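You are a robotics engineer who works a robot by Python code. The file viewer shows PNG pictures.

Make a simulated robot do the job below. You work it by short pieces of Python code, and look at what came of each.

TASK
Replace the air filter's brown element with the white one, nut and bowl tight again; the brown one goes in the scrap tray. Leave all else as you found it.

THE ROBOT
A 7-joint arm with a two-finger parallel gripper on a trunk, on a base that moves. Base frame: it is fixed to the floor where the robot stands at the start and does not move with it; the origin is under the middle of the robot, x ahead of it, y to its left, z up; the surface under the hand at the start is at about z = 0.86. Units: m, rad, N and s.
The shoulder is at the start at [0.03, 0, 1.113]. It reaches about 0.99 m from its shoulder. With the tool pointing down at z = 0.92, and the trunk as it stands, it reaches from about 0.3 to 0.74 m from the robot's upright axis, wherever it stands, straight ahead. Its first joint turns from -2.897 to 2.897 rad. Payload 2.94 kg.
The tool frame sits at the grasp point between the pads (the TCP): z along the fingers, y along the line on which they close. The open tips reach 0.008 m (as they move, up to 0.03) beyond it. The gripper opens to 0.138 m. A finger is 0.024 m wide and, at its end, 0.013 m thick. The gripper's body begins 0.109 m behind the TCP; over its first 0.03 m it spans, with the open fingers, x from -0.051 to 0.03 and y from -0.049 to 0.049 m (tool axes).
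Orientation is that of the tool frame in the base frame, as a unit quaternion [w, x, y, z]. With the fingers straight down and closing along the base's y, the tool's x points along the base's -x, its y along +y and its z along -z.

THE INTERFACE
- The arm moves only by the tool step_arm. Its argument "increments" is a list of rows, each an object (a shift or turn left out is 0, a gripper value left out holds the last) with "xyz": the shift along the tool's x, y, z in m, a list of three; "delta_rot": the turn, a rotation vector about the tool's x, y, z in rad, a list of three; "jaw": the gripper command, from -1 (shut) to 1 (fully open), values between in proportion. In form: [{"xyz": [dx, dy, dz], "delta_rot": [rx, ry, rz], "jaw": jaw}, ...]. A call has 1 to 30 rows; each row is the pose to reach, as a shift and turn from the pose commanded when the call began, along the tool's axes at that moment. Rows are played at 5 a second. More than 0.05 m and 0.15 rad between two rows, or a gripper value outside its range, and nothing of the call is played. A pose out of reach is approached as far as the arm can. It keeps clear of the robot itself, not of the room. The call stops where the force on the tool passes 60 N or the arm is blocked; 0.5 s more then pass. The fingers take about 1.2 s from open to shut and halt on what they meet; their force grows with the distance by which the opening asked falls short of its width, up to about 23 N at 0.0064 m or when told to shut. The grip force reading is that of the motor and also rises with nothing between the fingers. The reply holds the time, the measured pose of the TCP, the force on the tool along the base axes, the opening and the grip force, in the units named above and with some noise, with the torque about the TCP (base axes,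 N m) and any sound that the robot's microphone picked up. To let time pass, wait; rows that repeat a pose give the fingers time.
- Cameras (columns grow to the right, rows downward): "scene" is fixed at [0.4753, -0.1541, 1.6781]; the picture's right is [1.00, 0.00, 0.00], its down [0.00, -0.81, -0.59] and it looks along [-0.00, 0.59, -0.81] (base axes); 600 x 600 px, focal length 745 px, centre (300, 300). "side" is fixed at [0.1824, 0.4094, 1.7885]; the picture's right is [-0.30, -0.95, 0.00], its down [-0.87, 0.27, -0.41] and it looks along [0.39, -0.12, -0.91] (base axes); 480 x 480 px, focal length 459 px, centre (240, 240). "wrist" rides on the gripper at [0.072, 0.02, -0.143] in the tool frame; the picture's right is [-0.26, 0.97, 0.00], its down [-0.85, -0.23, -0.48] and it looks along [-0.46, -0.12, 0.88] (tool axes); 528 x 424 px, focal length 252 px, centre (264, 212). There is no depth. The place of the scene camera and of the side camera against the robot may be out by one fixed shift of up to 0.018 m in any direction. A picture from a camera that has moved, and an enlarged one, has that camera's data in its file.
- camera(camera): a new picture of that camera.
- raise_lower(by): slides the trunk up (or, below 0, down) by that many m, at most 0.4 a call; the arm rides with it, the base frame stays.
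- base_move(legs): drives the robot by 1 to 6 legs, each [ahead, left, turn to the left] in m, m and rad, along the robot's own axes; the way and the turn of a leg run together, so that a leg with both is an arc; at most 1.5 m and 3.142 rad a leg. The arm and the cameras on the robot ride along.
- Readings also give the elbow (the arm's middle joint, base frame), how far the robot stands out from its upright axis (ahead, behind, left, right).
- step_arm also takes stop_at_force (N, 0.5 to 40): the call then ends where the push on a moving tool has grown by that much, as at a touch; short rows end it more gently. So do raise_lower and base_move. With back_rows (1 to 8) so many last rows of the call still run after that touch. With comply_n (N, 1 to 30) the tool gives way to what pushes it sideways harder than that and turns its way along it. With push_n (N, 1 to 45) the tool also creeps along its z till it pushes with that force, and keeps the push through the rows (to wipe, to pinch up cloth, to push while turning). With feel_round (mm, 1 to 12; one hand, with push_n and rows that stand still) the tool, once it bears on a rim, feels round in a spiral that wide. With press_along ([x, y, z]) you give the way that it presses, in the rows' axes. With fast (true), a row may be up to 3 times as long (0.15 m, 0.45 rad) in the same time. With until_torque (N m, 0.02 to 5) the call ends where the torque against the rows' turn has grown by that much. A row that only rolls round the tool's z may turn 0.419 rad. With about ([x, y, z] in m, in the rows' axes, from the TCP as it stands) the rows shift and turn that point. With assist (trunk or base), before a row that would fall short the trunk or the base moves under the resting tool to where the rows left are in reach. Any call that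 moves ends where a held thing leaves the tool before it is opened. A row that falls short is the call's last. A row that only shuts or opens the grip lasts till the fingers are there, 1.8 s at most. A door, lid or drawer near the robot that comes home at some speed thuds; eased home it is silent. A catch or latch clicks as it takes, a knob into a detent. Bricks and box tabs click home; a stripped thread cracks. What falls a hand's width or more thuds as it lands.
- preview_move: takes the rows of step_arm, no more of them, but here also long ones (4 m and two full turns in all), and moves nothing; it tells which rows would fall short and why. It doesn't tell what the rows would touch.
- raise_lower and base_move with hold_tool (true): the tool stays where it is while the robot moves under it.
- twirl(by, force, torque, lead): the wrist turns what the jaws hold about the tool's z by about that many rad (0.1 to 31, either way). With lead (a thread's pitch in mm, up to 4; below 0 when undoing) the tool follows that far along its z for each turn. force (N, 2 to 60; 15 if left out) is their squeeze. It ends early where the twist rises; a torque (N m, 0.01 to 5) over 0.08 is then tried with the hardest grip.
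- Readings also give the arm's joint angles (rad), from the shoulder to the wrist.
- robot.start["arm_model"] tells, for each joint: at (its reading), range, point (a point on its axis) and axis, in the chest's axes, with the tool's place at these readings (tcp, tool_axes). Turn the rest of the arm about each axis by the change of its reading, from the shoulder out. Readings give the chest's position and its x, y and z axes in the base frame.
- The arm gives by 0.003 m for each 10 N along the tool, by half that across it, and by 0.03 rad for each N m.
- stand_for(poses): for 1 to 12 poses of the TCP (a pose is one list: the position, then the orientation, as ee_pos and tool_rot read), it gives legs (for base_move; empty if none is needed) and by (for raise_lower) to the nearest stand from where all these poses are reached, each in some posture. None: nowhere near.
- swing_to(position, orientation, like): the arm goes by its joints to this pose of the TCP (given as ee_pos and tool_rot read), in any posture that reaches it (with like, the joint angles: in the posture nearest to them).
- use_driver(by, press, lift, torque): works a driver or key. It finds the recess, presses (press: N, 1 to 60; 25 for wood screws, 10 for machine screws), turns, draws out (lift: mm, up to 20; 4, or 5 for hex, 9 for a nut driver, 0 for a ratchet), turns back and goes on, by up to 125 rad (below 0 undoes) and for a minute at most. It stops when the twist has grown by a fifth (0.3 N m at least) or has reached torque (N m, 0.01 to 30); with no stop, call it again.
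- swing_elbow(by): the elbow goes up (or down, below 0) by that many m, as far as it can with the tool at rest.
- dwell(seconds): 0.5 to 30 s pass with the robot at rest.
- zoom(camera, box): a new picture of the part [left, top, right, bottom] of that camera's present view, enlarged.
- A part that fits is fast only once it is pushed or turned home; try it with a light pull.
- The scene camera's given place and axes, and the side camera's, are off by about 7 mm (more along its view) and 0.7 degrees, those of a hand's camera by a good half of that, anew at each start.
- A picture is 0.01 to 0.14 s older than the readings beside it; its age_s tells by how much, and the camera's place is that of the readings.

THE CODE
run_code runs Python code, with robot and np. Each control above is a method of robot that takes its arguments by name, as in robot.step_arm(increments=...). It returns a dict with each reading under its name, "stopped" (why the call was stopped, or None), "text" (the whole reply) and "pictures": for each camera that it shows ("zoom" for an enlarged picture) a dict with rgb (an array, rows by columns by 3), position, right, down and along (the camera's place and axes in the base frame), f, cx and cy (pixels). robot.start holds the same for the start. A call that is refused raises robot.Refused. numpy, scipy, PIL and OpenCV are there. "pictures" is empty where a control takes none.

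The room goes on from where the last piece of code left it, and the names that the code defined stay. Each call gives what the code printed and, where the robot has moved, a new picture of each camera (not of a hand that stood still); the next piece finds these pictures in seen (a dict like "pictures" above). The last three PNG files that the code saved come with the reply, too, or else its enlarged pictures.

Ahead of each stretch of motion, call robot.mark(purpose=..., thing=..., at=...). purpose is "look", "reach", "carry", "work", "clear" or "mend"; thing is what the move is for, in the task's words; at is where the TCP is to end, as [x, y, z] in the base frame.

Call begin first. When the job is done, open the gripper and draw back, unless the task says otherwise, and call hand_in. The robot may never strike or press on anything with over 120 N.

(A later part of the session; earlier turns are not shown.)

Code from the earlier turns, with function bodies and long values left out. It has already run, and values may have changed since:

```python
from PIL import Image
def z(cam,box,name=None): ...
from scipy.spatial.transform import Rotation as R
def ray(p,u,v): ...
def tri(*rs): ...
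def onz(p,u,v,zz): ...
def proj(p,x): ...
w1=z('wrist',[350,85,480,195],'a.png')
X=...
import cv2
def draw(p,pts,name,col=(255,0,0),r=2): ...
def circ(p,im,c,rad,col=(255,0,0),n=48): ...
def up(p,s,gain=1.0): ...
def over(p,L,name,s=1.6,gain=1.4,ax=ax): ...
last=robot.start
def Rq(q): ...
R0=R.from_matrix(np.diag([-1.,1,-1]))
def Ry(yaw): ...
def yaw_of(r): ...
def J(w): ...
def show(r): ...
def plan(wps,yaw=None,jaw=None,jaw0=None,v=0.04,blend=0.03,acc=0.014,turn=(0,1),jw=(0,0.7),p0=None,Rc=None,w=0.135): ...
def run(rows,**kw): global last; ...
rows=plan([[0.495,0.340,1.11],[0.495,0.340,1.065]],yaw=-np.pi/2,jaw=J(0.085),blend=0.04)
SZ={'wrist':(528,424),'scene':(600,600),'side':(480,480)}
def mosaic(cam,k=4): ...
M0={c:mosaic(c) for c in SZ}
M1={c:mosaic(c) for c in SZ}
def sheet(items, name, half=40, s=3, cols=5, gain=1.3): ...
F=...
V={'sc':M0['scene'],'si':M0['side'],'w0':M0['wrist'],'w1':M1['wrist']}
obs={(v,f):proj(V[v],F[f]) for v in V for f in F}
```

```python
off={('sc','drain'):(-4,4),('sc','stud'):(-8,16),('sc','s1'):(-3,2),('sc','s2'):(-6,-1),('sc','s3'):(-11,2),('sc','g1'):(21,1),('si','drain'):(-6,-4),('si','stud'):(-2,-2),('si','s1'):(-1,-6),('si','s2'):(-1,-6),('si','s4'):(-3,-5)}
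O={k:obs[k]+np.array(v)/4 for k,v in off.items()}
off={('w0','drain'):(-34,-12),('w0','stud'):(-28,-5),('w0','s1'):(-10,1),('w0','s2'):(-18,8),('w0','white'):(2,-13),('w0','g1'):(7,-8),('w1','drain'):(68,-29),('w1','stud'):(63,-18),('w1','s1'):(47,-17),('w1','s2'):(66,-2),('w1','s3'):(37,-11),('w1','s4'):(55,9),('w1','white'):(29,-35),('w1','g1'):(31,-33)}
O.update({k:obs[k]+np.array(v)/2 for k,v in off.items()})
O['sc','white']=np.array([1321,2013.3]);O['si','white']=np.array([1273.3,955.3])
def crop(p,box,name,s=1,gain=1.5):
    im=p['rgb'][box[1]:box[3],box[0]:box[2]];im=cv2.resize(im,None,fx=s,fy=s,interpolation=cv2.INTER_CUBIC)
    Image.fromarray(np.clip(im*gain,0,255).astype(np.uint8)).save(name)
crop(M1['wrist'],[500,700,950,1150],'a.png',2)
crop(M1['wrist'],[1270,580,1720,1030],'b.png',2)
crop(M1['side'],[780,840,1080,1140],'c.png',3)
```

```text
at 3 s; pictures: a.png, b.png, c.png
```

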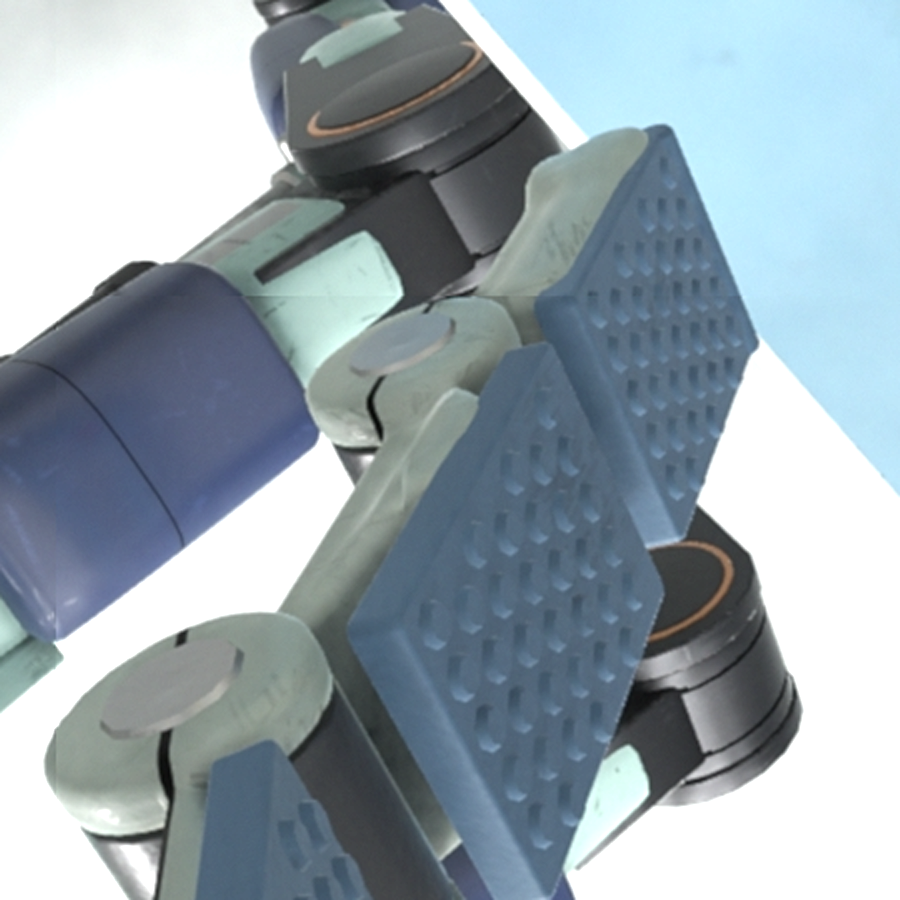

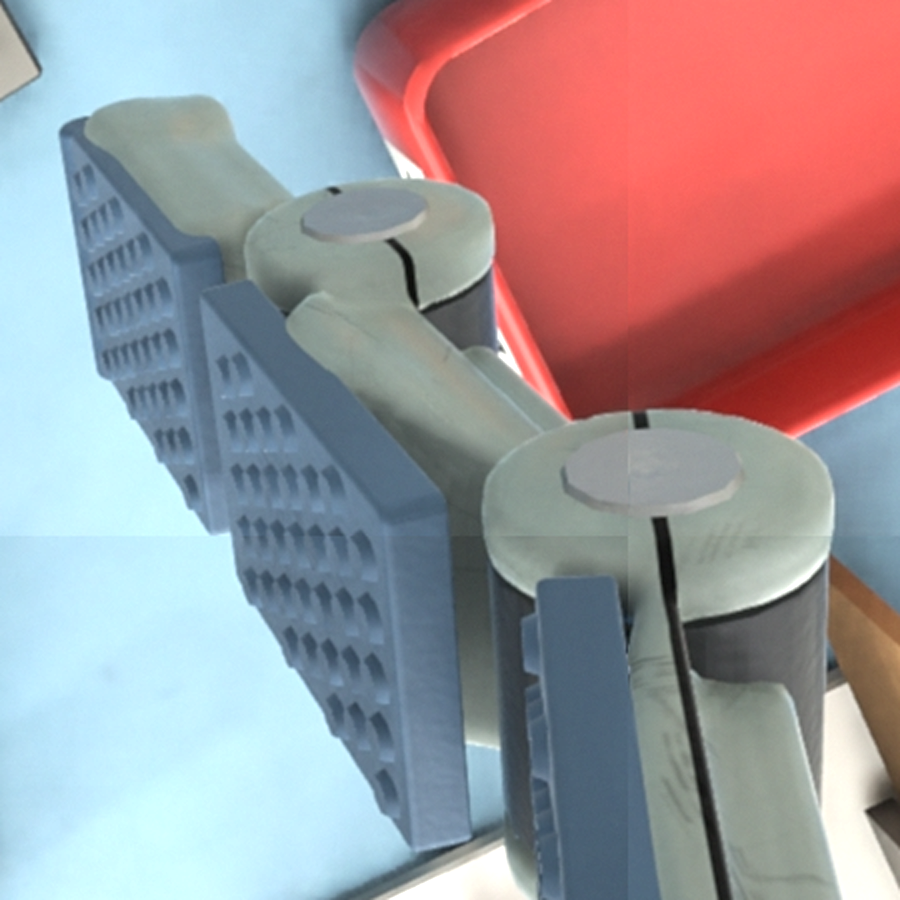

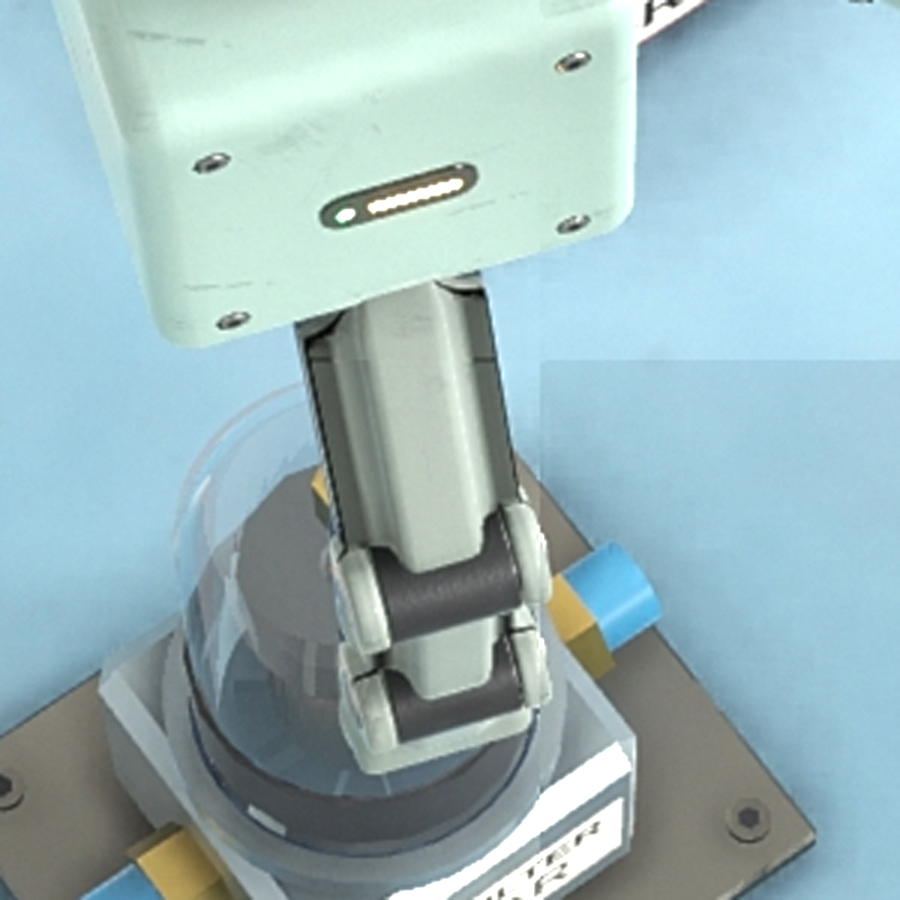

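```python
from scipy.optimize import least_squares
V.update({'sc1':M1['scene'],'si1':M1['side']})
camof=lambda v:'scene' if v.startswith('sc') else 'side' if v.startswith('si') else 'wrist'
def corr(p,c,cam):
    q=dict(p);B=np.array([p['right'],p['down'],p['along']]).T
    q['position']=p['position']+B@c[:3];B2=B@R.from_rotvec(c[3:6]).as_matrix()
    q['right'],q['down'],q['along']=B2.T;return q
G=[] # view, feature, sx, sy, uv
def cu(o,s,uv): return np.array(o)+np.array(uv)/s
for f,sx,a,b in [('lo1',1,(402,342),(364,213)),('up1',1,(171,685),(652,468)),('tip1',1,(671,127),(60,131)),('tip1',-1,(759,345),(99,375)),('back1',1,(572,297),(178,252)),('back1',-1,(686,540),(211,533))]:
    G.append(('w1',f,sx,-1,cu((500,700),2,a),1.5));G.append(('w1',f,sx,1,cu((1270,580),2,b),1.5))
for f,sy,a in [('up1',-1,(108,141.5)),('lo1',-1,(116,228)),('up1',1,(492,143.5)),('lo1',1,(478.5,230))]:
    G.append(('sc1',f,-1,sy,cu((230,190),10/3,a)*4,1))
G.append(('si1','up1',0,-1,cu((780,840),3,(443,576)),1.5));G.append(('si1','lo1',0,-1,cu((780,840),3,(447,695)),1.5))
G.append(('sc','up0',0,-1,cu((130,380),600/130,(268,361))*4,2));G.append(('sc','lo0',0,-1,cu((130,380),600/130,(302,487))*4,2))
G.append(('si','up0',1,1,cu((310,180),6,(207,241))*4,1.5));G.append(('si','lo0',1,1,cu((310,180),6,(176,320))*4,1.5))
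G.append(('w0','lo0',1,1,(np.array([335,328])-[w1['cx'],w1['cy']])*1010/w1['f']+[1056,848],1.5))
G.append(('w0','up0',1,1,np.array([1009,415])*2.,3));G.append(('w0','up0',1,-1,np.array([139,603])*2.,3));G.append(('w0','lo0',1,-1,np.array([240,490])*2.,4))
GF={'lo1':[.015,.056,-.005],'up1':[.015,.058,-.04],'tip1':[.012,.042,.025],'back1':[.012,.042,-.005],'lo0':[.015,.083,-.02],'up0':[.015,.085,-.06]}
def solve():
    global C,X,GX
    fs=sorted({f for v,f in O});gs=list(GF)
    x0=np.r_[np.zeros(18),np.ravel([F[f] for f in fs]),np.ravel([GF[g] for g in gs])]
    def un(x): return {'scene':x[:6],'side':x[6:12],'wrist':x[12:18]},dict(zip(fs,x[18:18+3*len(fs)].reshape(-1,3))),dict(zip(gs,x[18+3*len(fs):].reshape(-1,3)))
    def res(x):
        C,X,GX=un(x);W={v:corr(V[v],C[camof(v)],camof(v)) for v in V};r=[]
        for (v,f),uv in O.items(): r+=list((proj(W[v],X[f])-uv)/(1.5 if v[0]=='w' else 1))
        for v,f,sx,sy,uv,sg in G: r+=list((proj(W[v],V[v]['ee']+Rq(V[v]['rot']).apply(GX[f]*[sx,sy,1]))-uv)/sg)
        for c in C: r+=list(C[c][:3]/(0.004 if c=='wrist' else 0.012))+list(C[c][3:]/(0.007 if c=='wrist' else 0.012))
        cen=(X['s1']+X['s2']+X['s3']+X['s4'])/4
        r+=list((X['drain']-cen)[:2]/0.0004)+list((X['stud']-cen)[:2]/0.0002)+[(X[s][2]-cen[2])/0.0002 for s in['s1','s2','s3','s4']]
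        r+=[(GX['lo0'][0]-GX['lo1'][0])/.0002,(GX['up0'][0]-GX['up1'][0])/.0002,(GX['lo0'][1]-GX['lo1'][1]-(0.1384-0.0846)/2)/.0004,(GX['lo0'][2]+GX['tip1'][2]-GX['lo1'][2]-0.008)/.001]
        r+=list(((GX['lo0']-GX['up0'])-(GX['lo1']-GX['up1']))/.0005)
        return np.array(r)
    s=least_squares(res,x0,x_scale=0.001);C,X,GX=un(s.x);sd=np.sqrt(np.diag(np.linalg.inv(s.jac.T@s.jac)));Cs,Xs,Gs=un(sd)
    print('rms',np.sqrt(np.mean(s.fun**2)),'max',np.abs(s.fun).max(),np.abs(s.fun).argmax(),len(O)*2)
    for A,B in((C,Cs),(X,Xs),(GX,Gs)):
        for k in A: print(k,A[k].round(4),B[k].round(4))
solve()
```

```text
rms 1.2530019427972094 max 7.618683317524869 102 54
scene [-0.004   0.0011  0.0028 -0.0106  0.0066 -0.0005] [0.0009 0.0014 0.0018 0.0018 0.0012 0.0011]
side [ 0.005   0.0048  0.0094  0.001  -0.0021  0.0057] [0.0015 0.0017 0.0022 0.0022 0.0019 0.0023]
wrist [-0.0044  0.0005  0.0015  0.0026 -0.0028 -0.0041] [0.0002 0.0006 0.0012 0.0017 0.0012 0.0009]
drain [0.4972 0.3388 1.0105] [0.0002 0.0002 0.0012]
g1 [0.5542 0.0736 0.8646] [0.0004 0.0006 0.0018]
s1 [0.4747 0.277  0.8646] [0.0003 0.0003 0.0016]
s2 [0.4419 0.3737 0.8645] [0.0004 0.0004 0.0016]
s3 [0.5524 0.3034 0.8646] [0.0003 0.0004 0.0016]
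s4 [0.5199 0.4002 0.8646] [0.0004 0.0005 0.0016]
stud [0.4972 0.3386 0.9716] [0.0002 0.0003 0.0013]
white [0.5084 0.1322 0.8975] [0.0003 0.0004 0.0016]
lo1 [ 0.0125  0.0564 -0.0081] [0.0004 0.0002 0.0013]
up1 [ 0.0134  0.0568 -0.0499] [0.0004 0.0002 0.0013]
tip1 [0.0117 0.0423 0.0262] [0.0002 0.0002 0.001 ]
back1 [ 0.0118  0.0439 -0.0053] [0.0001 0.0002 0.0011]
lo0 [ 0.0125  0.0826 -0.0265] [0.0004 0.0003 0.0012]
up0 [ 0.0136  0.0825 -0.0684] [0.0004 0.0004 0.0012]
at 3 s; pictures: none, as the robot has not moved
```

```python
G=G[:23];solve()
AX=X['stud'][:2].copy()
cmd=np.array([0.495,0.340,1.065]);cyaw=-np.pi/2
def go(wps,yaw=None,kw={},tail=[],**k):
    global cmd,cyaw
    rows=plan(wps,yaw=yaw,p0=cmd,Rc=Ry(cyaw),**k)
    for t in tail: rows.append({**rows[-1],**t})
    r=run(rows,**kw)
    if r['stopped']: cmd=np.array(r['ee_pos']);cyaw=yaw_of(r)
    else:
        cmd=np.array(wps[-1],float)
        if yaw is not None: cyaw=yaw
    return r
robot.mark(purpose='reach',thing='bowl',at=[AX[0],AX[1],0.982])
go([[AX[0],AX[1],1.03],[AX[0],AX[1],0.982]],jaw=J(0.07),v=0.025,acc=0.01)
run([{'jaw':-1}]);print(last['text'])
z('scene',[250,250,390,390],'a.png');z('wrist',[164,110,364,270],'b.png')
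```

```text
rms 0.6531750805509196 max 2.2413753606685227 89 54
scene [-0.0035  0.0024  0.0017 -0.0089  0.0059 -0.0013] [0.0009 0.0016 0.0018 0.002  0.0013 0.0011]
side [ 0.0035  0.0051  0.0115  0.0013 -0.0003  0.0042] [0.0016 0.0017 0.0022 0.0023 0.0019 0.0023]
wrist [-0.0047  0.0007  0.002   0.0026 -0.0018 -0.0048] [0.0002 0.0006 0.0012 0.0017 0.0013 0.001 ]
drain [0.4971 0.3386 1.0108] [0.0002 0.0002 0.0013]
g1 [0.5544 0.0735 0.8646] [0.0004 0.0006 0.0019]
s1 [0.4746 0.2768 0.8652] [0.0003 0.0003 0.0016]
s2 [0.4418 0.3734 0.8652] [0.0004 0.0004 0.0016]
s3 [0.5523 0.3033 0.8652] [0.0003 0.0004 0.0017]
s4 [0.5196 0.3998 0.8652] [0.0004 0.0005 0.0017]
stud [0.4971 0.3384 0.972 ] [0.0002 0.0003 0.0014]
white [0.5086 0.1321 0.8975] [0.0003 0.0004 0.0017]
lo1 [ 0.0118  0.0566 -0.0073] [0.0004 0.0002 0.0014]
up1 [ 0.0127  0.057  -0.0493] [0.0004 0.0002 0.0013]
tip1 [0.0117 0.0421 0.0254] [0.0002 0.0002 0.0011]
back1 [ 0.0117  0.0436 -0.0059] [0.0001 0.0002 0.0011]
lo0 [ 0.0116  0.0828 -0.0249] [0.0004 0.0003 0.0012]
up0 [ 0.0126  0.0831 -0.0673] [0.0004 0.0005 0.0013]
{'clock': 5.0, 'ee_pos': [0.4961, 0.3393, 0.9818], 'wrist_force': [-0.1, -0.2, -0.2], 'torque': [-0.03, -0.01, 0.01], 'opening': 0.0699, 'grasp_force': 0.0, 'joint angles': [-0.763, 0.667, -0.208, 1.368, 0.14, 1.122, 2.11]} yaw -1.571 z-axis [-0.0028 -0.0028 -1.    ]
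{'clock': 6.0, 'ee_pos': [0.4977, 0.3388, 0.9818], 'wrist_force': [3.1, 0.0, 0.6], 'torque': [0.03, 0.01, -0.02], 'opening': 0.0547, 'grasp_force': 22.4, 'joint angles': [-0.763, 0.665, -0.208, 1.37, 0.138, 1.119, 2.11]} yaw -1.574 z-axis [ 0.0028 -0.0028 -1.    ]
clock: 6.0
ee_pos: [0.4977, 0.3388, 0.9818]
tool_rot: [0.002, 0.708, 0.706, 0.0]
wrist_force: [3.1, 0.0, 0.6]
mean force: [1.88, 0.6, -0.13]
torque: [0.03, 0.01, -0.02]
opening: 0.0547
grasp_force: 22.4
joint angles: [-0.763, 0.665, -0.208, 1.37, 0.138, 1.119, 2.11]
elbow: [0.2151, 0.1668, 1.3741]
joints allow a turn about the tool's z of: [1.396, -5.76]
trunk travel left (down, up): [-0.333, 0.12]
robot x, y, heading: [-0.0039, 0.0008, 0.0]
stands out: [0.546, 0.283, 0.436, 0.283]
chest position: [0.0011, -0.0006, 1.1133]
chest axes: [[1.0, 0.0, -0.0003], [0.0, 1.0, 0.0], [0.0003, 0.0, 1.0]]
at 6 s; pictures: scene, wrist, side, a.png, b.png
```

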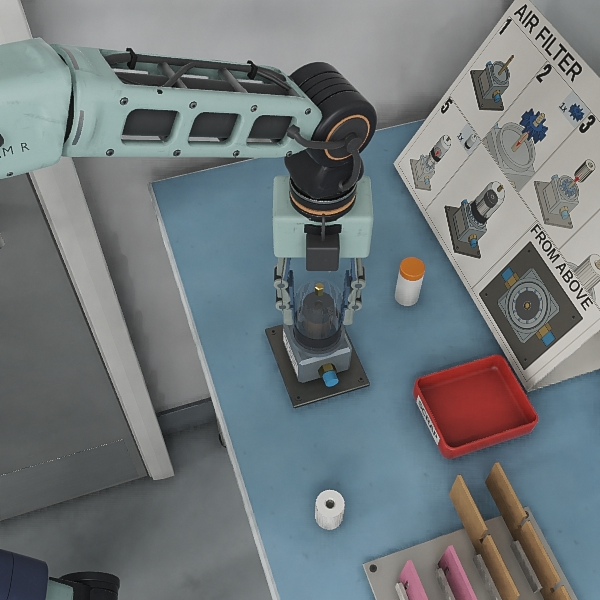

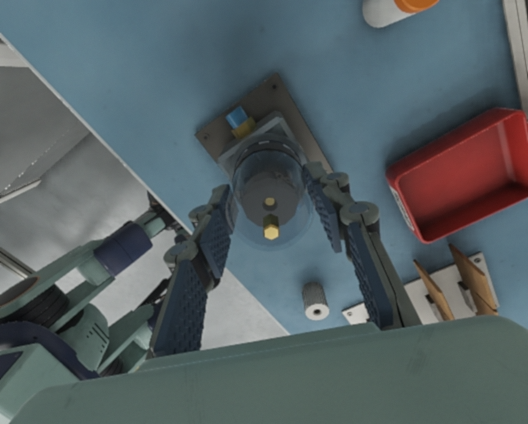

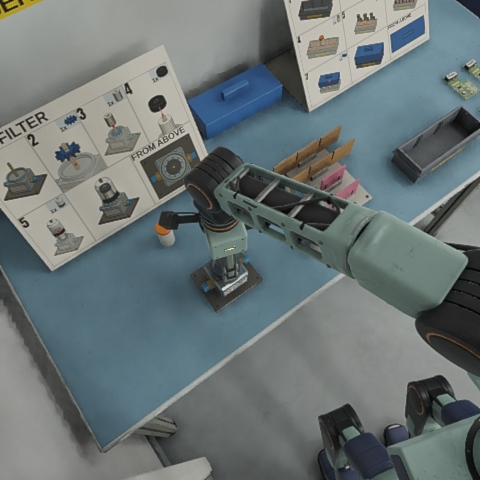

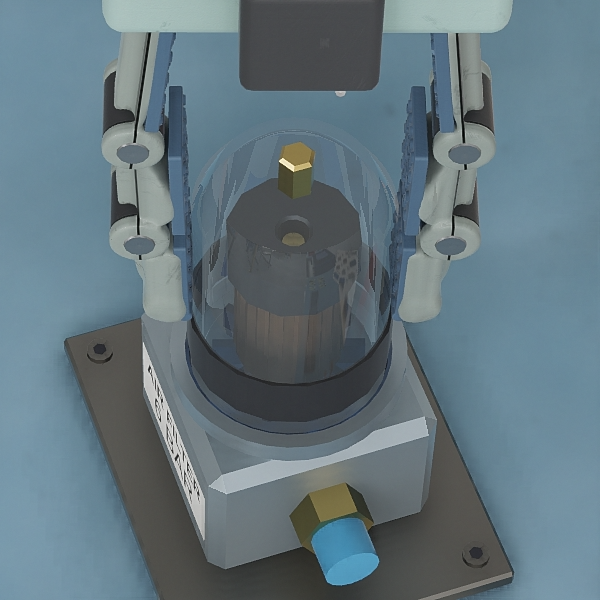

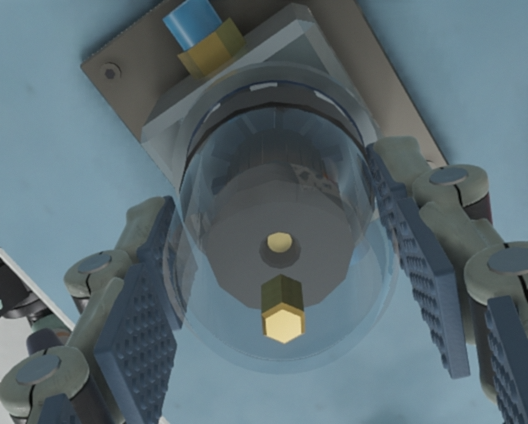

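```python
M2={c:mosaic(c) for c in ['wrist','scene']}
ref_bowl=z('scene',[270,275,370,375]);ref_bowl_w=z('wrist',[204,120,336,226])
robot.mark(purpose='work',thing='bowl',at=[AX[0],AX[1],0.982])
run([{'delta_rot':[0,0,-0.02]},{'delta_rot':[0,0,-0.05]},{'delta_rot':[0,0,-0.08]}]);print(last['text'])
z('scene',[250,250,390,390],'a.png')
```

```text
{'clock': 6.9, 'ee_pos': [0.4977, 0.3388, 0.9818], 'wrist_force': [0.3, 0.3, 0.1], 'torque': [-0.01, 0.0, -0.31], 'opening': 0.0547, 'grasp_force': 22.9, 'joint angles': [-0.752, 0.665, -0.192, 1.368, 0.129, 1.119, 2.049]} yaw -1.503 z-axis [ 0.0043 -0.0013 -1.    ]
clock: 6.9
ee_pos: [0.4977, 0.3388, 0.9818]
tool_rot: [0.002, 0.683, 0.731, 0.001]
wrist_force: [0.3, 0.3, 0.1]
torque: [-0.01, 0.0, -0.31]
opening: 0.0547
grasp_force: 22.9
joint angles: [-0.752, 0.665, -0.192, 1.368, 0.129, 1.119, 2.049]
elbow: [0.2194, 0.1639, 1.3782]
joints allow a turn about the tool's z of: [1.396, -5.585]
trunk travel left (down, up): [-0.333, 0.12]
robot x, y, heading: [-0.0039, 0.0008, 0.0]
stands out: [0.546, 0.283, 0.437, 0.283]
chest position: [0.0008, -0.0006, 1.1133]
chest axes: [[1.0, 0.0, 0.0], [0.0, 1.0, 0.0], [0.0, 0.0, 1.0]]
at 7 s; pictures: scene, wrist, side, a.png
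```

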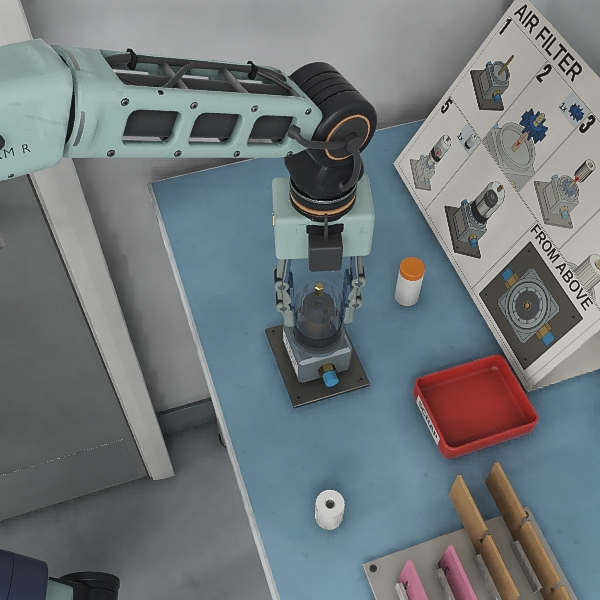

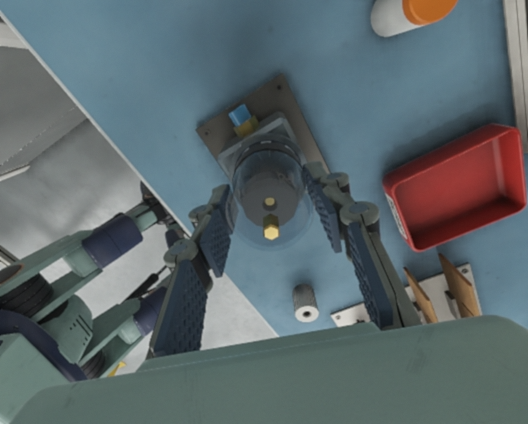

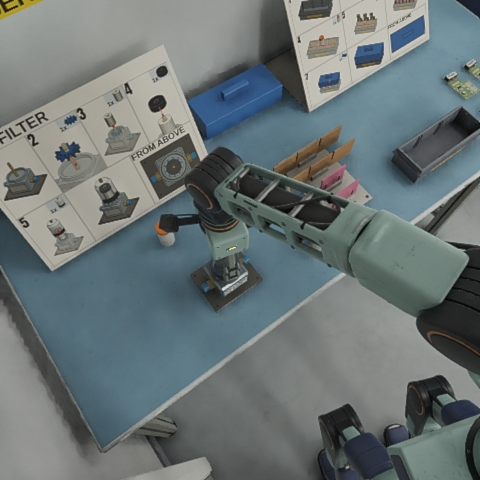

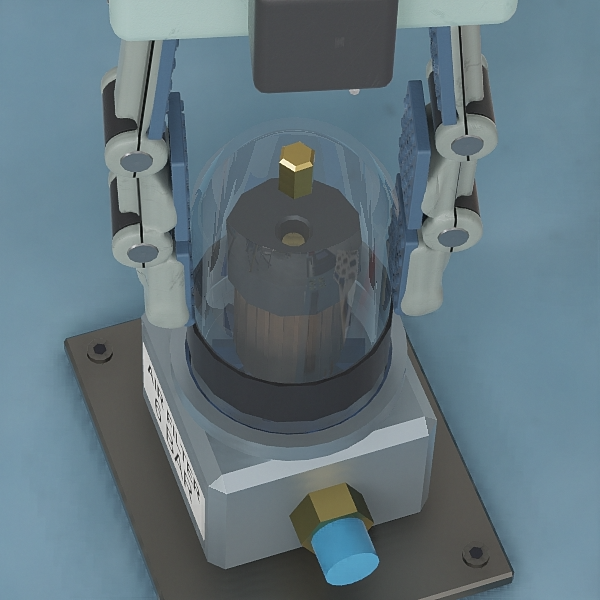

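```python
last=robot.twirl(by=-6.28,force=23,torque=0.7,lead=-2);print(last['text']);show(last)
p=z('scene',[270,275,370,375],'a.png');Image.fromarray(np.hstack([ref_bowl['rgb'],p['rgb']])).save('a.png')
```

```text
clock: 18.0
ee_pos: [0.497, 0.3388, 0.9858]
tool_rot: [0.003, 0.737, -0.676, -0.003]
wrist_force: [-0.4, 1.1, -0.6]
mean force: [-0.08, -0.21, -1.71]
torque: [0.05, 0.02, 0.02]
opening: 0.0688
grasp_force: 0.1
joint angles: [-0.346, 0.698, 0.447, 1.354, -0.302, 1.161, -0.833]
elbow: [0.2661, 0.1008, 1.3664]
trunk travel left (down, up): [-0.333, 0.12]
robot x, y, heading: [-0.0039, 0.0008, 0.0]
stands out: [0.555, 0.283, 0.391, 0.283]
chest position: [0.0009, -0.0006, 1.1134]
chest axes: [[1.0, 0.0, -0.0001], [0.0, 1.0, 0.0], [0.0001, 0.0, 1.0]]
fingers rolled: -6.283
strokes: 3
{'clock': 18.0, 'ee_pos': [0.497, 0.3388, 0.9858], 'wrist_force': [-0.4, 1.1, -0.6], 'torque': [0.05, 0.02, 0.02], 'opening': 0.0688, 'grasp_force': 0.1, 'joint angles': [-0.346, 0.698, 0.447, 1.354, -0.302, 1.161, -0.833]} yaw 1.657 z-axis [-8.5e-03 -4.0e-04 -1.0e+00]
at 18 s; pictures: scene, wrist, side, a.png
```

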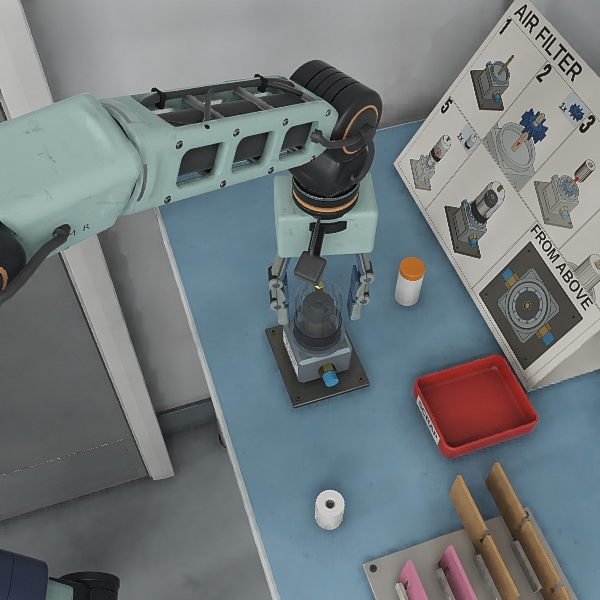

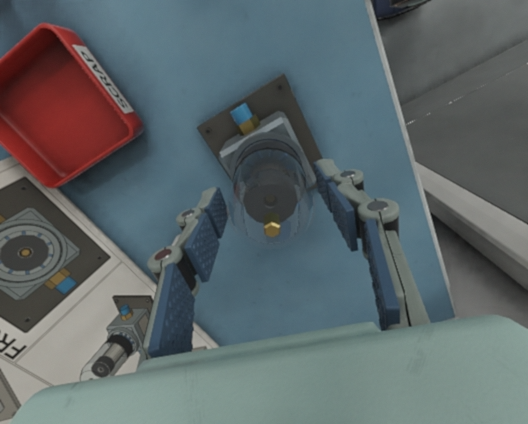

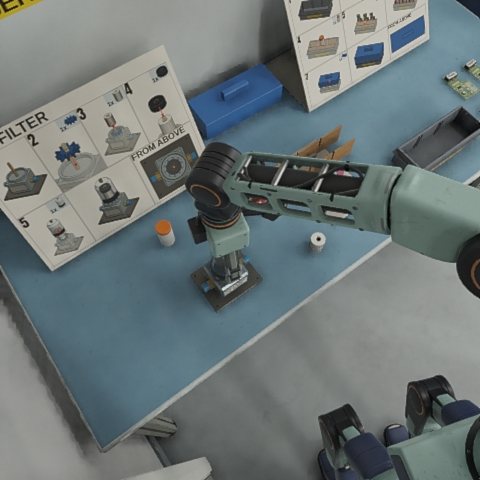

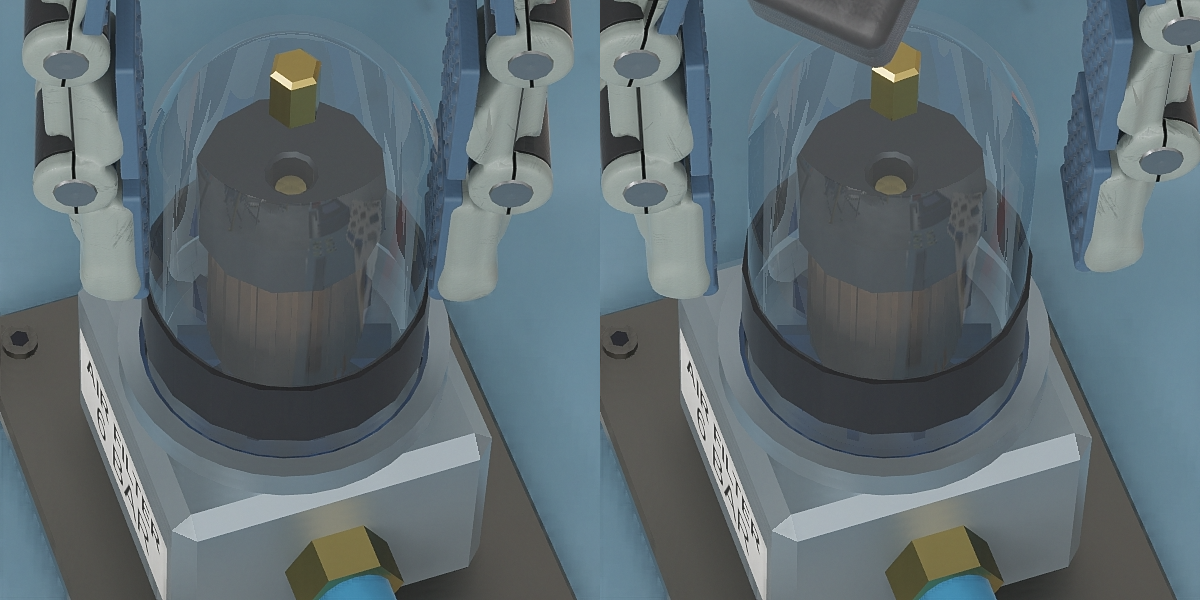

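```python
V['w3']=mosaic('wrist');V['w2']=M2['wrist']
last=robot.twirl(by=-22,force=15,torque=0.5,lead=-2);print(last['text']);show(last)
p=z('scene',[270,275,370,375]);Image.fromarray(np.hstack([ref_bowl['rgb'],p['rgb']])).save('a.png')
fl=['drain','stud','s1','s2','s3','s4','white','g1']
for v in ['w2','w3']:
    for f in fl: obs[v,f]=proj(corr(V[v],C['wrist'],'wrist'),X[f])
sheet([(v+' '+f,V[v],obs[v,f]) for v in ['w2','w3'] for f in fl],'b.png',half=50,s=2,cols=4)
```

```text
clock: 36.9
ee_pos: [0.4972, 0.3394, 0.9939]
tool_rot: [-0.001, 0.954, 0.3, -0.002]
wrist_force: [-0.4, 0.7, 0.3]
torque: [-0.02, 0.02, 0.01]
opening: 0.0548
grasp_force: 23.0
joint angles: [-0.133, 0.799, 0.84, 1.347, -0.593, 1.255, -2.751]
elbow: [0.2987, 0.0626, 1.3523]
trunk travel left (down, up): [-0.333, 0.12]
robot x, y, heading: [-0.0039, 0.0008, 0.0]
stands out: [0.59, 0.283, 0.395, 0.283]
chest position: [0.0008, -0.0006, 1.1133]
chest axes: [[1.0, 0.0, -0.0001], [0.0, 1.0, 0.0], [0.0001, 0.0, 1.0]]
fingers rolled: -8.378
strokes: 4
stopped: it has come off its thread and is still held
clock: 36.9
ee_pos: [0.4972, 0.3394, 0.9939]
tool_rot: [-0.001, 0.954, 0.3, -0.002]
wrist_force: [-0.4, 0.7, 0.3]
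torque: [-0.02, 0.02, 0.01]
opening: 0.0548
grasp_force: 23.0
joint angles: [-0.133, 0.799, 0.84, 1.347, -0.593, 1.255, -2.751]
elbow: [0.2987, 0.0626, 1.3523]
trunk travel left (down, up): [-0.333, 0.12]
robot x, y, heading: [-0.0039, 0.0008, 0.0]
stands out: [0.59, 0.283, 0.395, 0.283]
chest position: [0.0008, -0.0006, 1.1133]
chest axes: [[1.0, 0.0, -0.0001], [0.0, 1.0, 0.0], [0.0001, 0.0, 1.0]]
fingers rolled: -8.378
strokes: 4
stopped: it has come off its thread and is still held yaw -2.532 z-axis [-4.4e-03  7.0e-04 -1.0e+00]
at 37 s; pictures: scene, wrist, side, a.png, b.png
```

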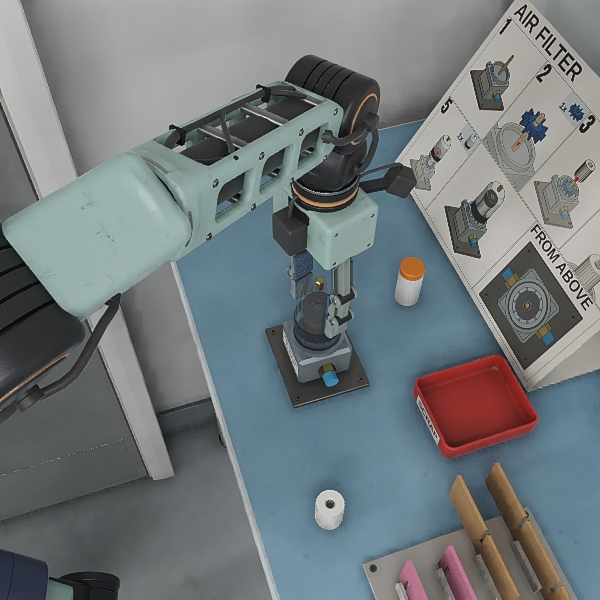

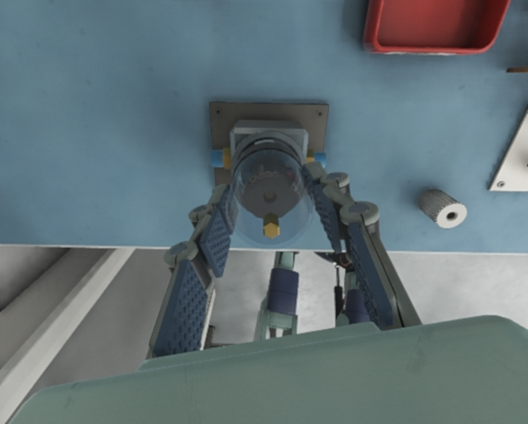

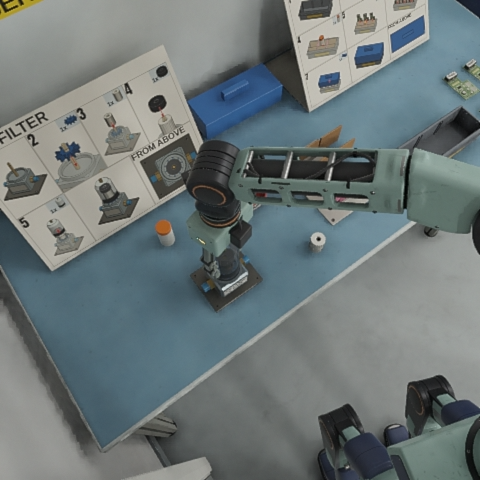

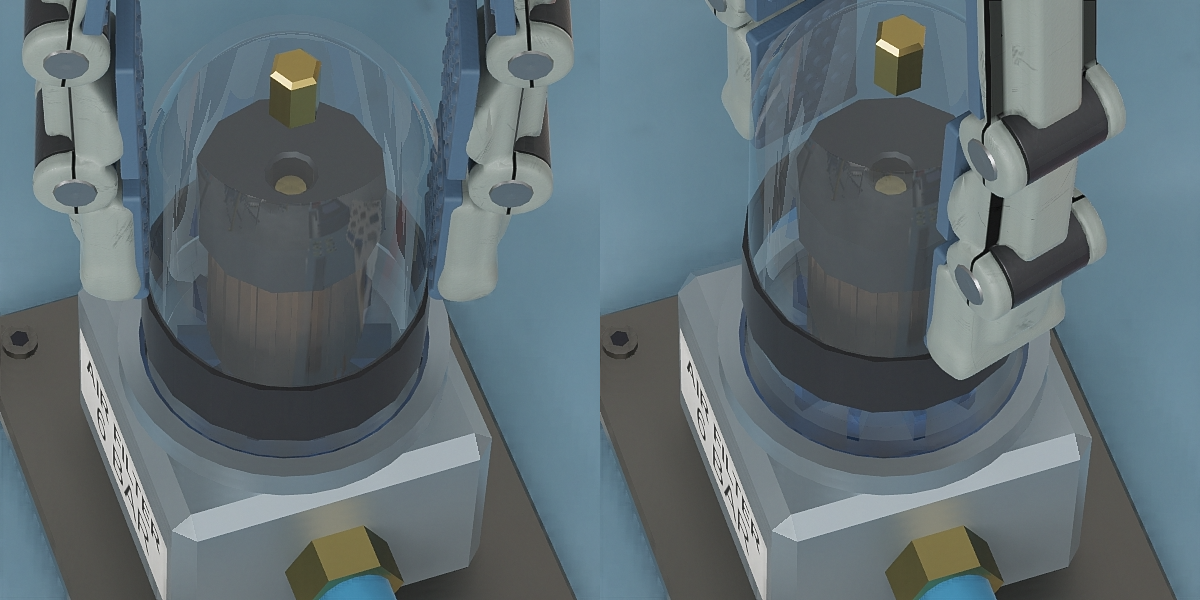

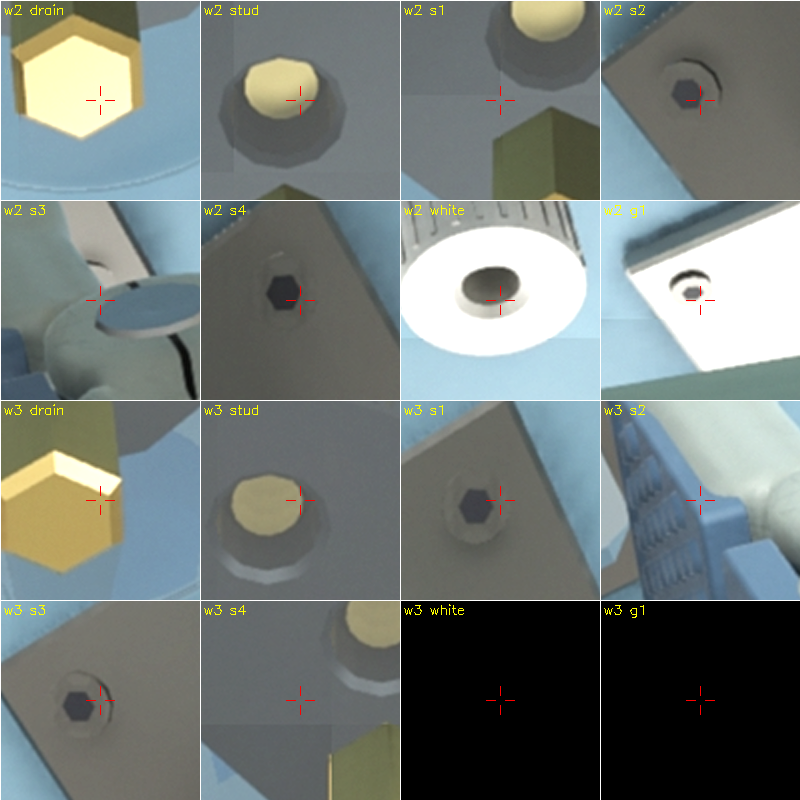

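```python
V['w4']=mosaic('wrist')
for v in ['w0','w1','w2','w3','w4']:
    p=V[v];Rt=Rq(p['rot']).inv();print(v,Rt.apply(p['position']-p['ee']).round(4),Rt.apply(p['along']).round(4),Rt.apply(p['right']).round(4))
cmd=np.array([0.4971,0.3388,0.9939]);cyaw=yaw_of(last)
BP=np.array([0.445,0.485])
robot.mark(purpose='carry',thing='bowl',at=[BP[0],BP[1],0.928])
wps=[[0.4971,0.3388,1.095],[BP[0],BP[1],1.095],[BP[0],BP[1],0.95]]
rows=plan(wps,yaw=np.pi/2,p0=cmd,Rc=Ry(cyaw),blend=[0.035,0.06],turn=(0.1,0.95),acc=0.008,w=0.145)
print(len(rows),robot.preview_move(increments=rows)['text'])
go(wps,yaw=np.pi/2,blend=[0.035,0.06],turn=(0.1,0.95),acc=0.008,w=0.145)
p=z('scene',[215,190,335,310],'a.png');z('scene',[270,275,370,375],'b.png')
```

```text
w0 [ 0.0718  0.0186 -0.1442] [-0.4589 -0.1219  0.88  ] [-0.2623  0.965  -0.003 ]
w1 [ 0.0717  0.0205 -0.1436] [-0.4587 -0.1226  0.8801] [-0.2645  0.9644 -0.0035]
w2 [ 0.0731  0.0188 -0.1432] [-0.4589 -0.1241  0.8799] [-2.610e-01  9.653e-01  1.000e-04]
w3 [ 0.0738  0.0179 -0.1442] [-0.4617 -0.127   0.8779] [-2.648e-01  9.643e-01  3.000e-04]
w4 [ 0.0715  0.0199 -0.1429] [-0.4604 -0.1226  0.8792] [-0.2609  0.9653 -0.0021]
20 every row is in reach
{'clock': 41.3, 'ee_pos': [0.4418, 0.4861, 0.9485], 'wrist_force': [-0.2, 0.2, -0.5], 'torque': [0.02, 0.04, -0.03], 'opening': 0.0548, 'grasp_force': 22.9, 'joint angles': [-0.667, 0.909, 0.396, 1.068, -0.328, 1.222, -0.536]} yaw 1.571 z-axis [-0.0014  0.0014 -1.    ]
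at 41 s; pictures: scene, wrist, side, a.png, b.png
```

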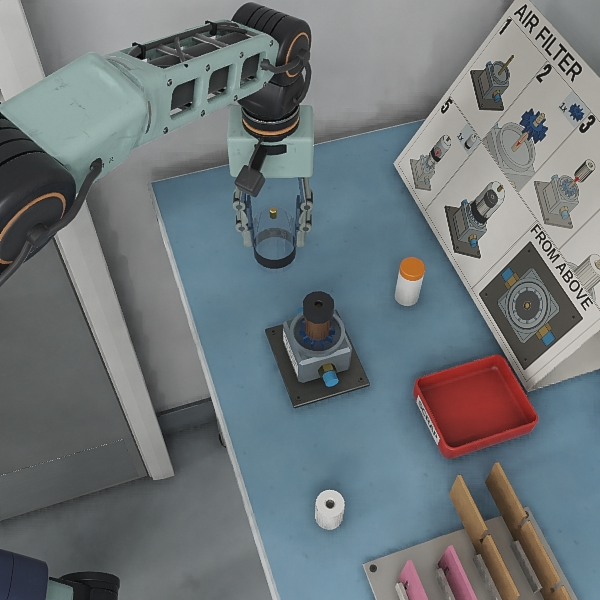

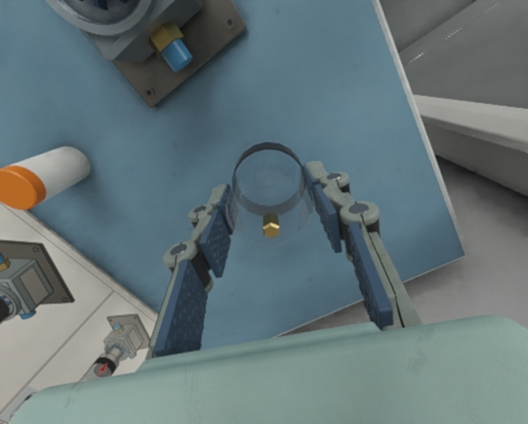

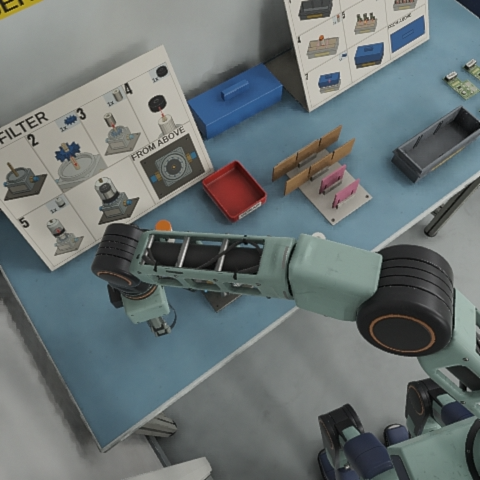

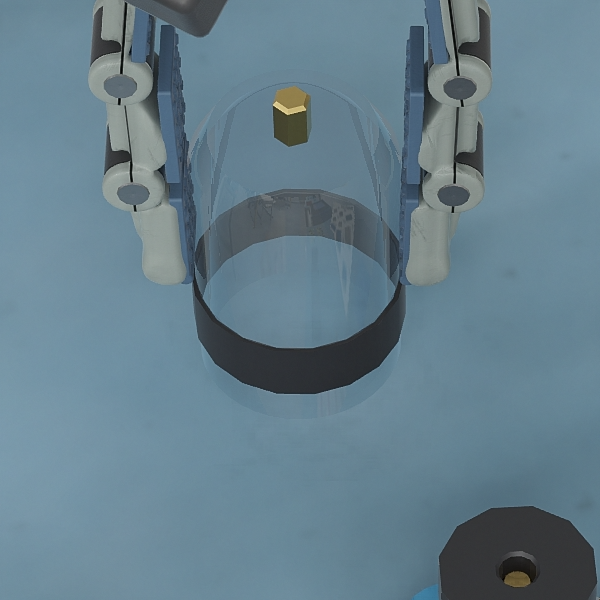

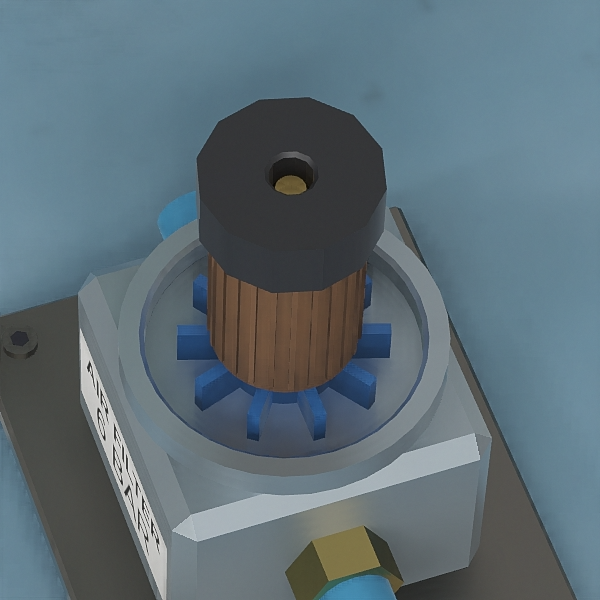

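```python
def show(r):
    print({k:r[k] for k in ['clock','ee_pos','wrist_force','mean force','torque','opening','grasp_force','joint angles'] if k in r}, 'yaw',round(yaw_of(r),3),'z-axis',Rq(r['tool_rot']).as_matrix()[:,2].round(4))
    ex={k:v for k,v in r.items() if k not in robot.start and k!='mean force'}
    if r.get('stopped') or ex: print('   STOP:',r.get('stopped'),ex)
ref_nut=z('scene',[270,275,370,375])
cmd=np.array(last['ee_pos'])
go([[cmd[0],cmd[1],0.920]],v=0.004,acc=0.003,kw=dict(stop_at_force=3))
z('scene',[215,200,335,320],'a.png')
sc=corr(ref_nut,C['scene'],'scene')
for zz in [0.976,0.978]:
    print(onz(sc,292,172,zz))
    P=np.array([onz(sc,u,v,zz) for u,v in [(259,99),(308,97),(354,115),(382,150),(220,120),(197,158)]])
    A=np.c_[2*P[:,:2],np.ones(6)];s=np.linalg.lstsq(A,(P[:,:2]**2).sum(1),rcond=None)[0];c=s[:2]
    print(c,np.linalg.norm(P[:,:2]-c,axis=1).round(4),np.degrees(np.arctan2(P[:,1]-c[1],P[:,0]-c[0])).round(1))
```

```text
{'clock': 43.5, 'ee_pos': [0.4441, 0.4841, 0.9258], 'wrist_force': [-0.7, -0.1, 0.7], 'torque': [-0.02, 0.03, 0.0], 'opening': 0.0548, 'grasp_force': 22.9, 'joint angles': [-0.667, 0.934, 0.391, 1.087, -0.335, 1.18, -0.534]} yaw 1.572 z-axis [ 0. -0. -1.]
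   STOP: stopped in row 9: the force on the tool changed by as much as was asked; the commanded pose now lies on the row's line, as far along as the tool got {"joints allow a turn about the tool's z of": [4.014, -2.793], 'stopped in row 9': "the force on the tool changed by as much as was asked; the commanded pose now lies on the row's line, as far along as the tool got"}
[0.49715747 0.33919984 0.976     ]
[0.49699938 0.33910034] [0.0184 0.0183 0.0184 0.0183 0.0184 0.0183] [109.   78.9  47.9  16.9 137.7 169.6]
[0.497085   0.33778631 0.978     ]
[0.49692736 0.3376871 ] [0.0184 0.0182 0.0183 0.0183 0.0183 0.0183] [109.   78.9  47.9  16.9 137.7 169.6]
at 43 s; pictures: scene, wrist, side, a.png
```

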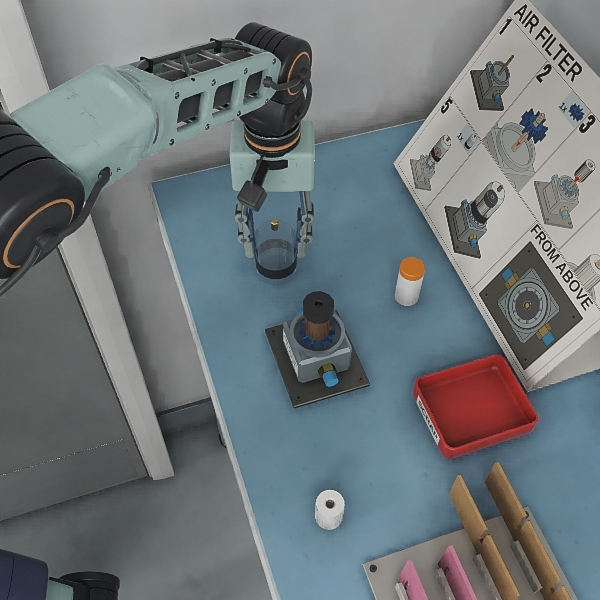

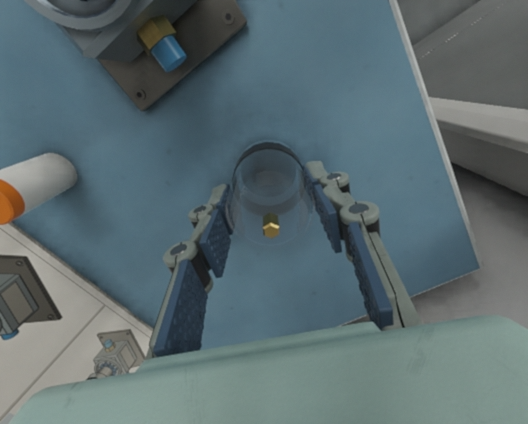

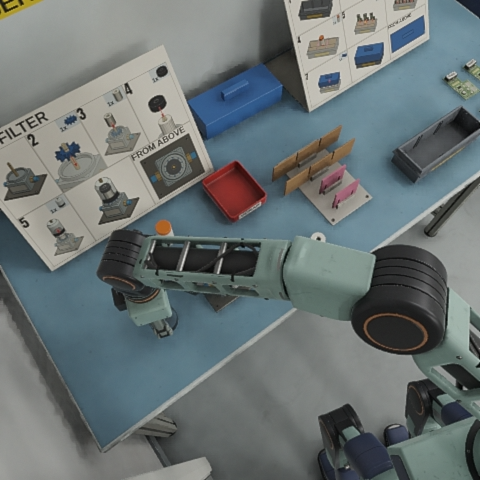

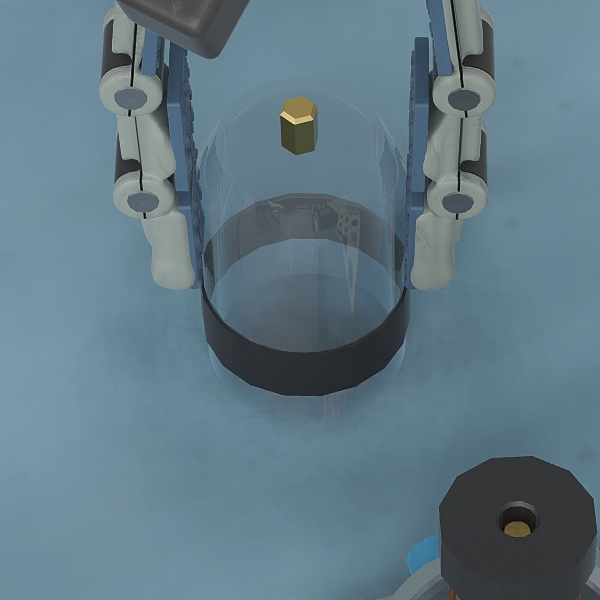

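```python
bowl_pose=np.array(last['ee_pos']);V['w5']=mosaic('wrist')
robot.mark(purpose='clear',thing='bowl',at=[cmd[0],cmd[1],1.0])
run([{'jaw':J(0.075)}])
robot.mark(purpose='reach',thing='nut',at=[0.4971,0.3386,0.992])
go([[cmd[0],cmd[1],1.05],[0.4971,0.3386,1.05],[0.4971,0.3386,1.018]],yaw=np.radians(93.5),jaw=J(0.052),jw=(0.4,0.9),blend=[0.05,0.03],turn=(0.2,0.9),acc=0.01)
V['w6']=mosaic('wrist')
for v in ['w4','w6']:
    for f in fl: obs[v,f]=proj(corr(V[v],C['wrist'],'wrist'),X[f])
sheet([(v+' '+f,V[v],obs[v,f]) for v in ['w4','w6'] for f in fl],'b.png',half=50,s=2,cols=4)
z('scene',[250,230,390,370],'a.png');crop(V['w6'],[800,560,1400,1060],'c.png',1.6)
```

```text
{'clock': 44.0, 'ee_pos': [0.4441, 0.484, 0.9257], 'wrist_force': [-0.4, -0.2, -0.2], 'mean force': [0.15, -0.3, -0.22], 'torque': [-0.02, -0.01, 0.02], 'opening': 0.0747, 'grasp_force': 0.0, 'joint angles': [-0.667, 0.934, 0.391, 1.087, -0.335, 1.18, -0.534]} yaw 1.572 z-axis [ 0. -0. -1.]
   STOP: None {"joints allow a turn about the tool's z of": [4.014, -2.793]}
{'clock': 46.6, 'ee_pos': [0.4979, 0.3387, 1.0196], 'wrist_force': [-0.1, 0.8, 1.0], 'torque': [0.01, 0.01, 0.01], 'opening': 0.0519, 'grasp_force': 0.1, 'joint angles': [-0.37, 0.658, 0.417, 1.316, -0.269, 1.223, -0.831]} yaw 1.63 z-axis [ 0.0015 -0.0014 -1.    ]
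   STOP: None {"joints allow a turn about the tool's z of": [4.538, -2.443]}
at 47 s; pictures: scene, wrist, side, b.png, a.png, c.png
```

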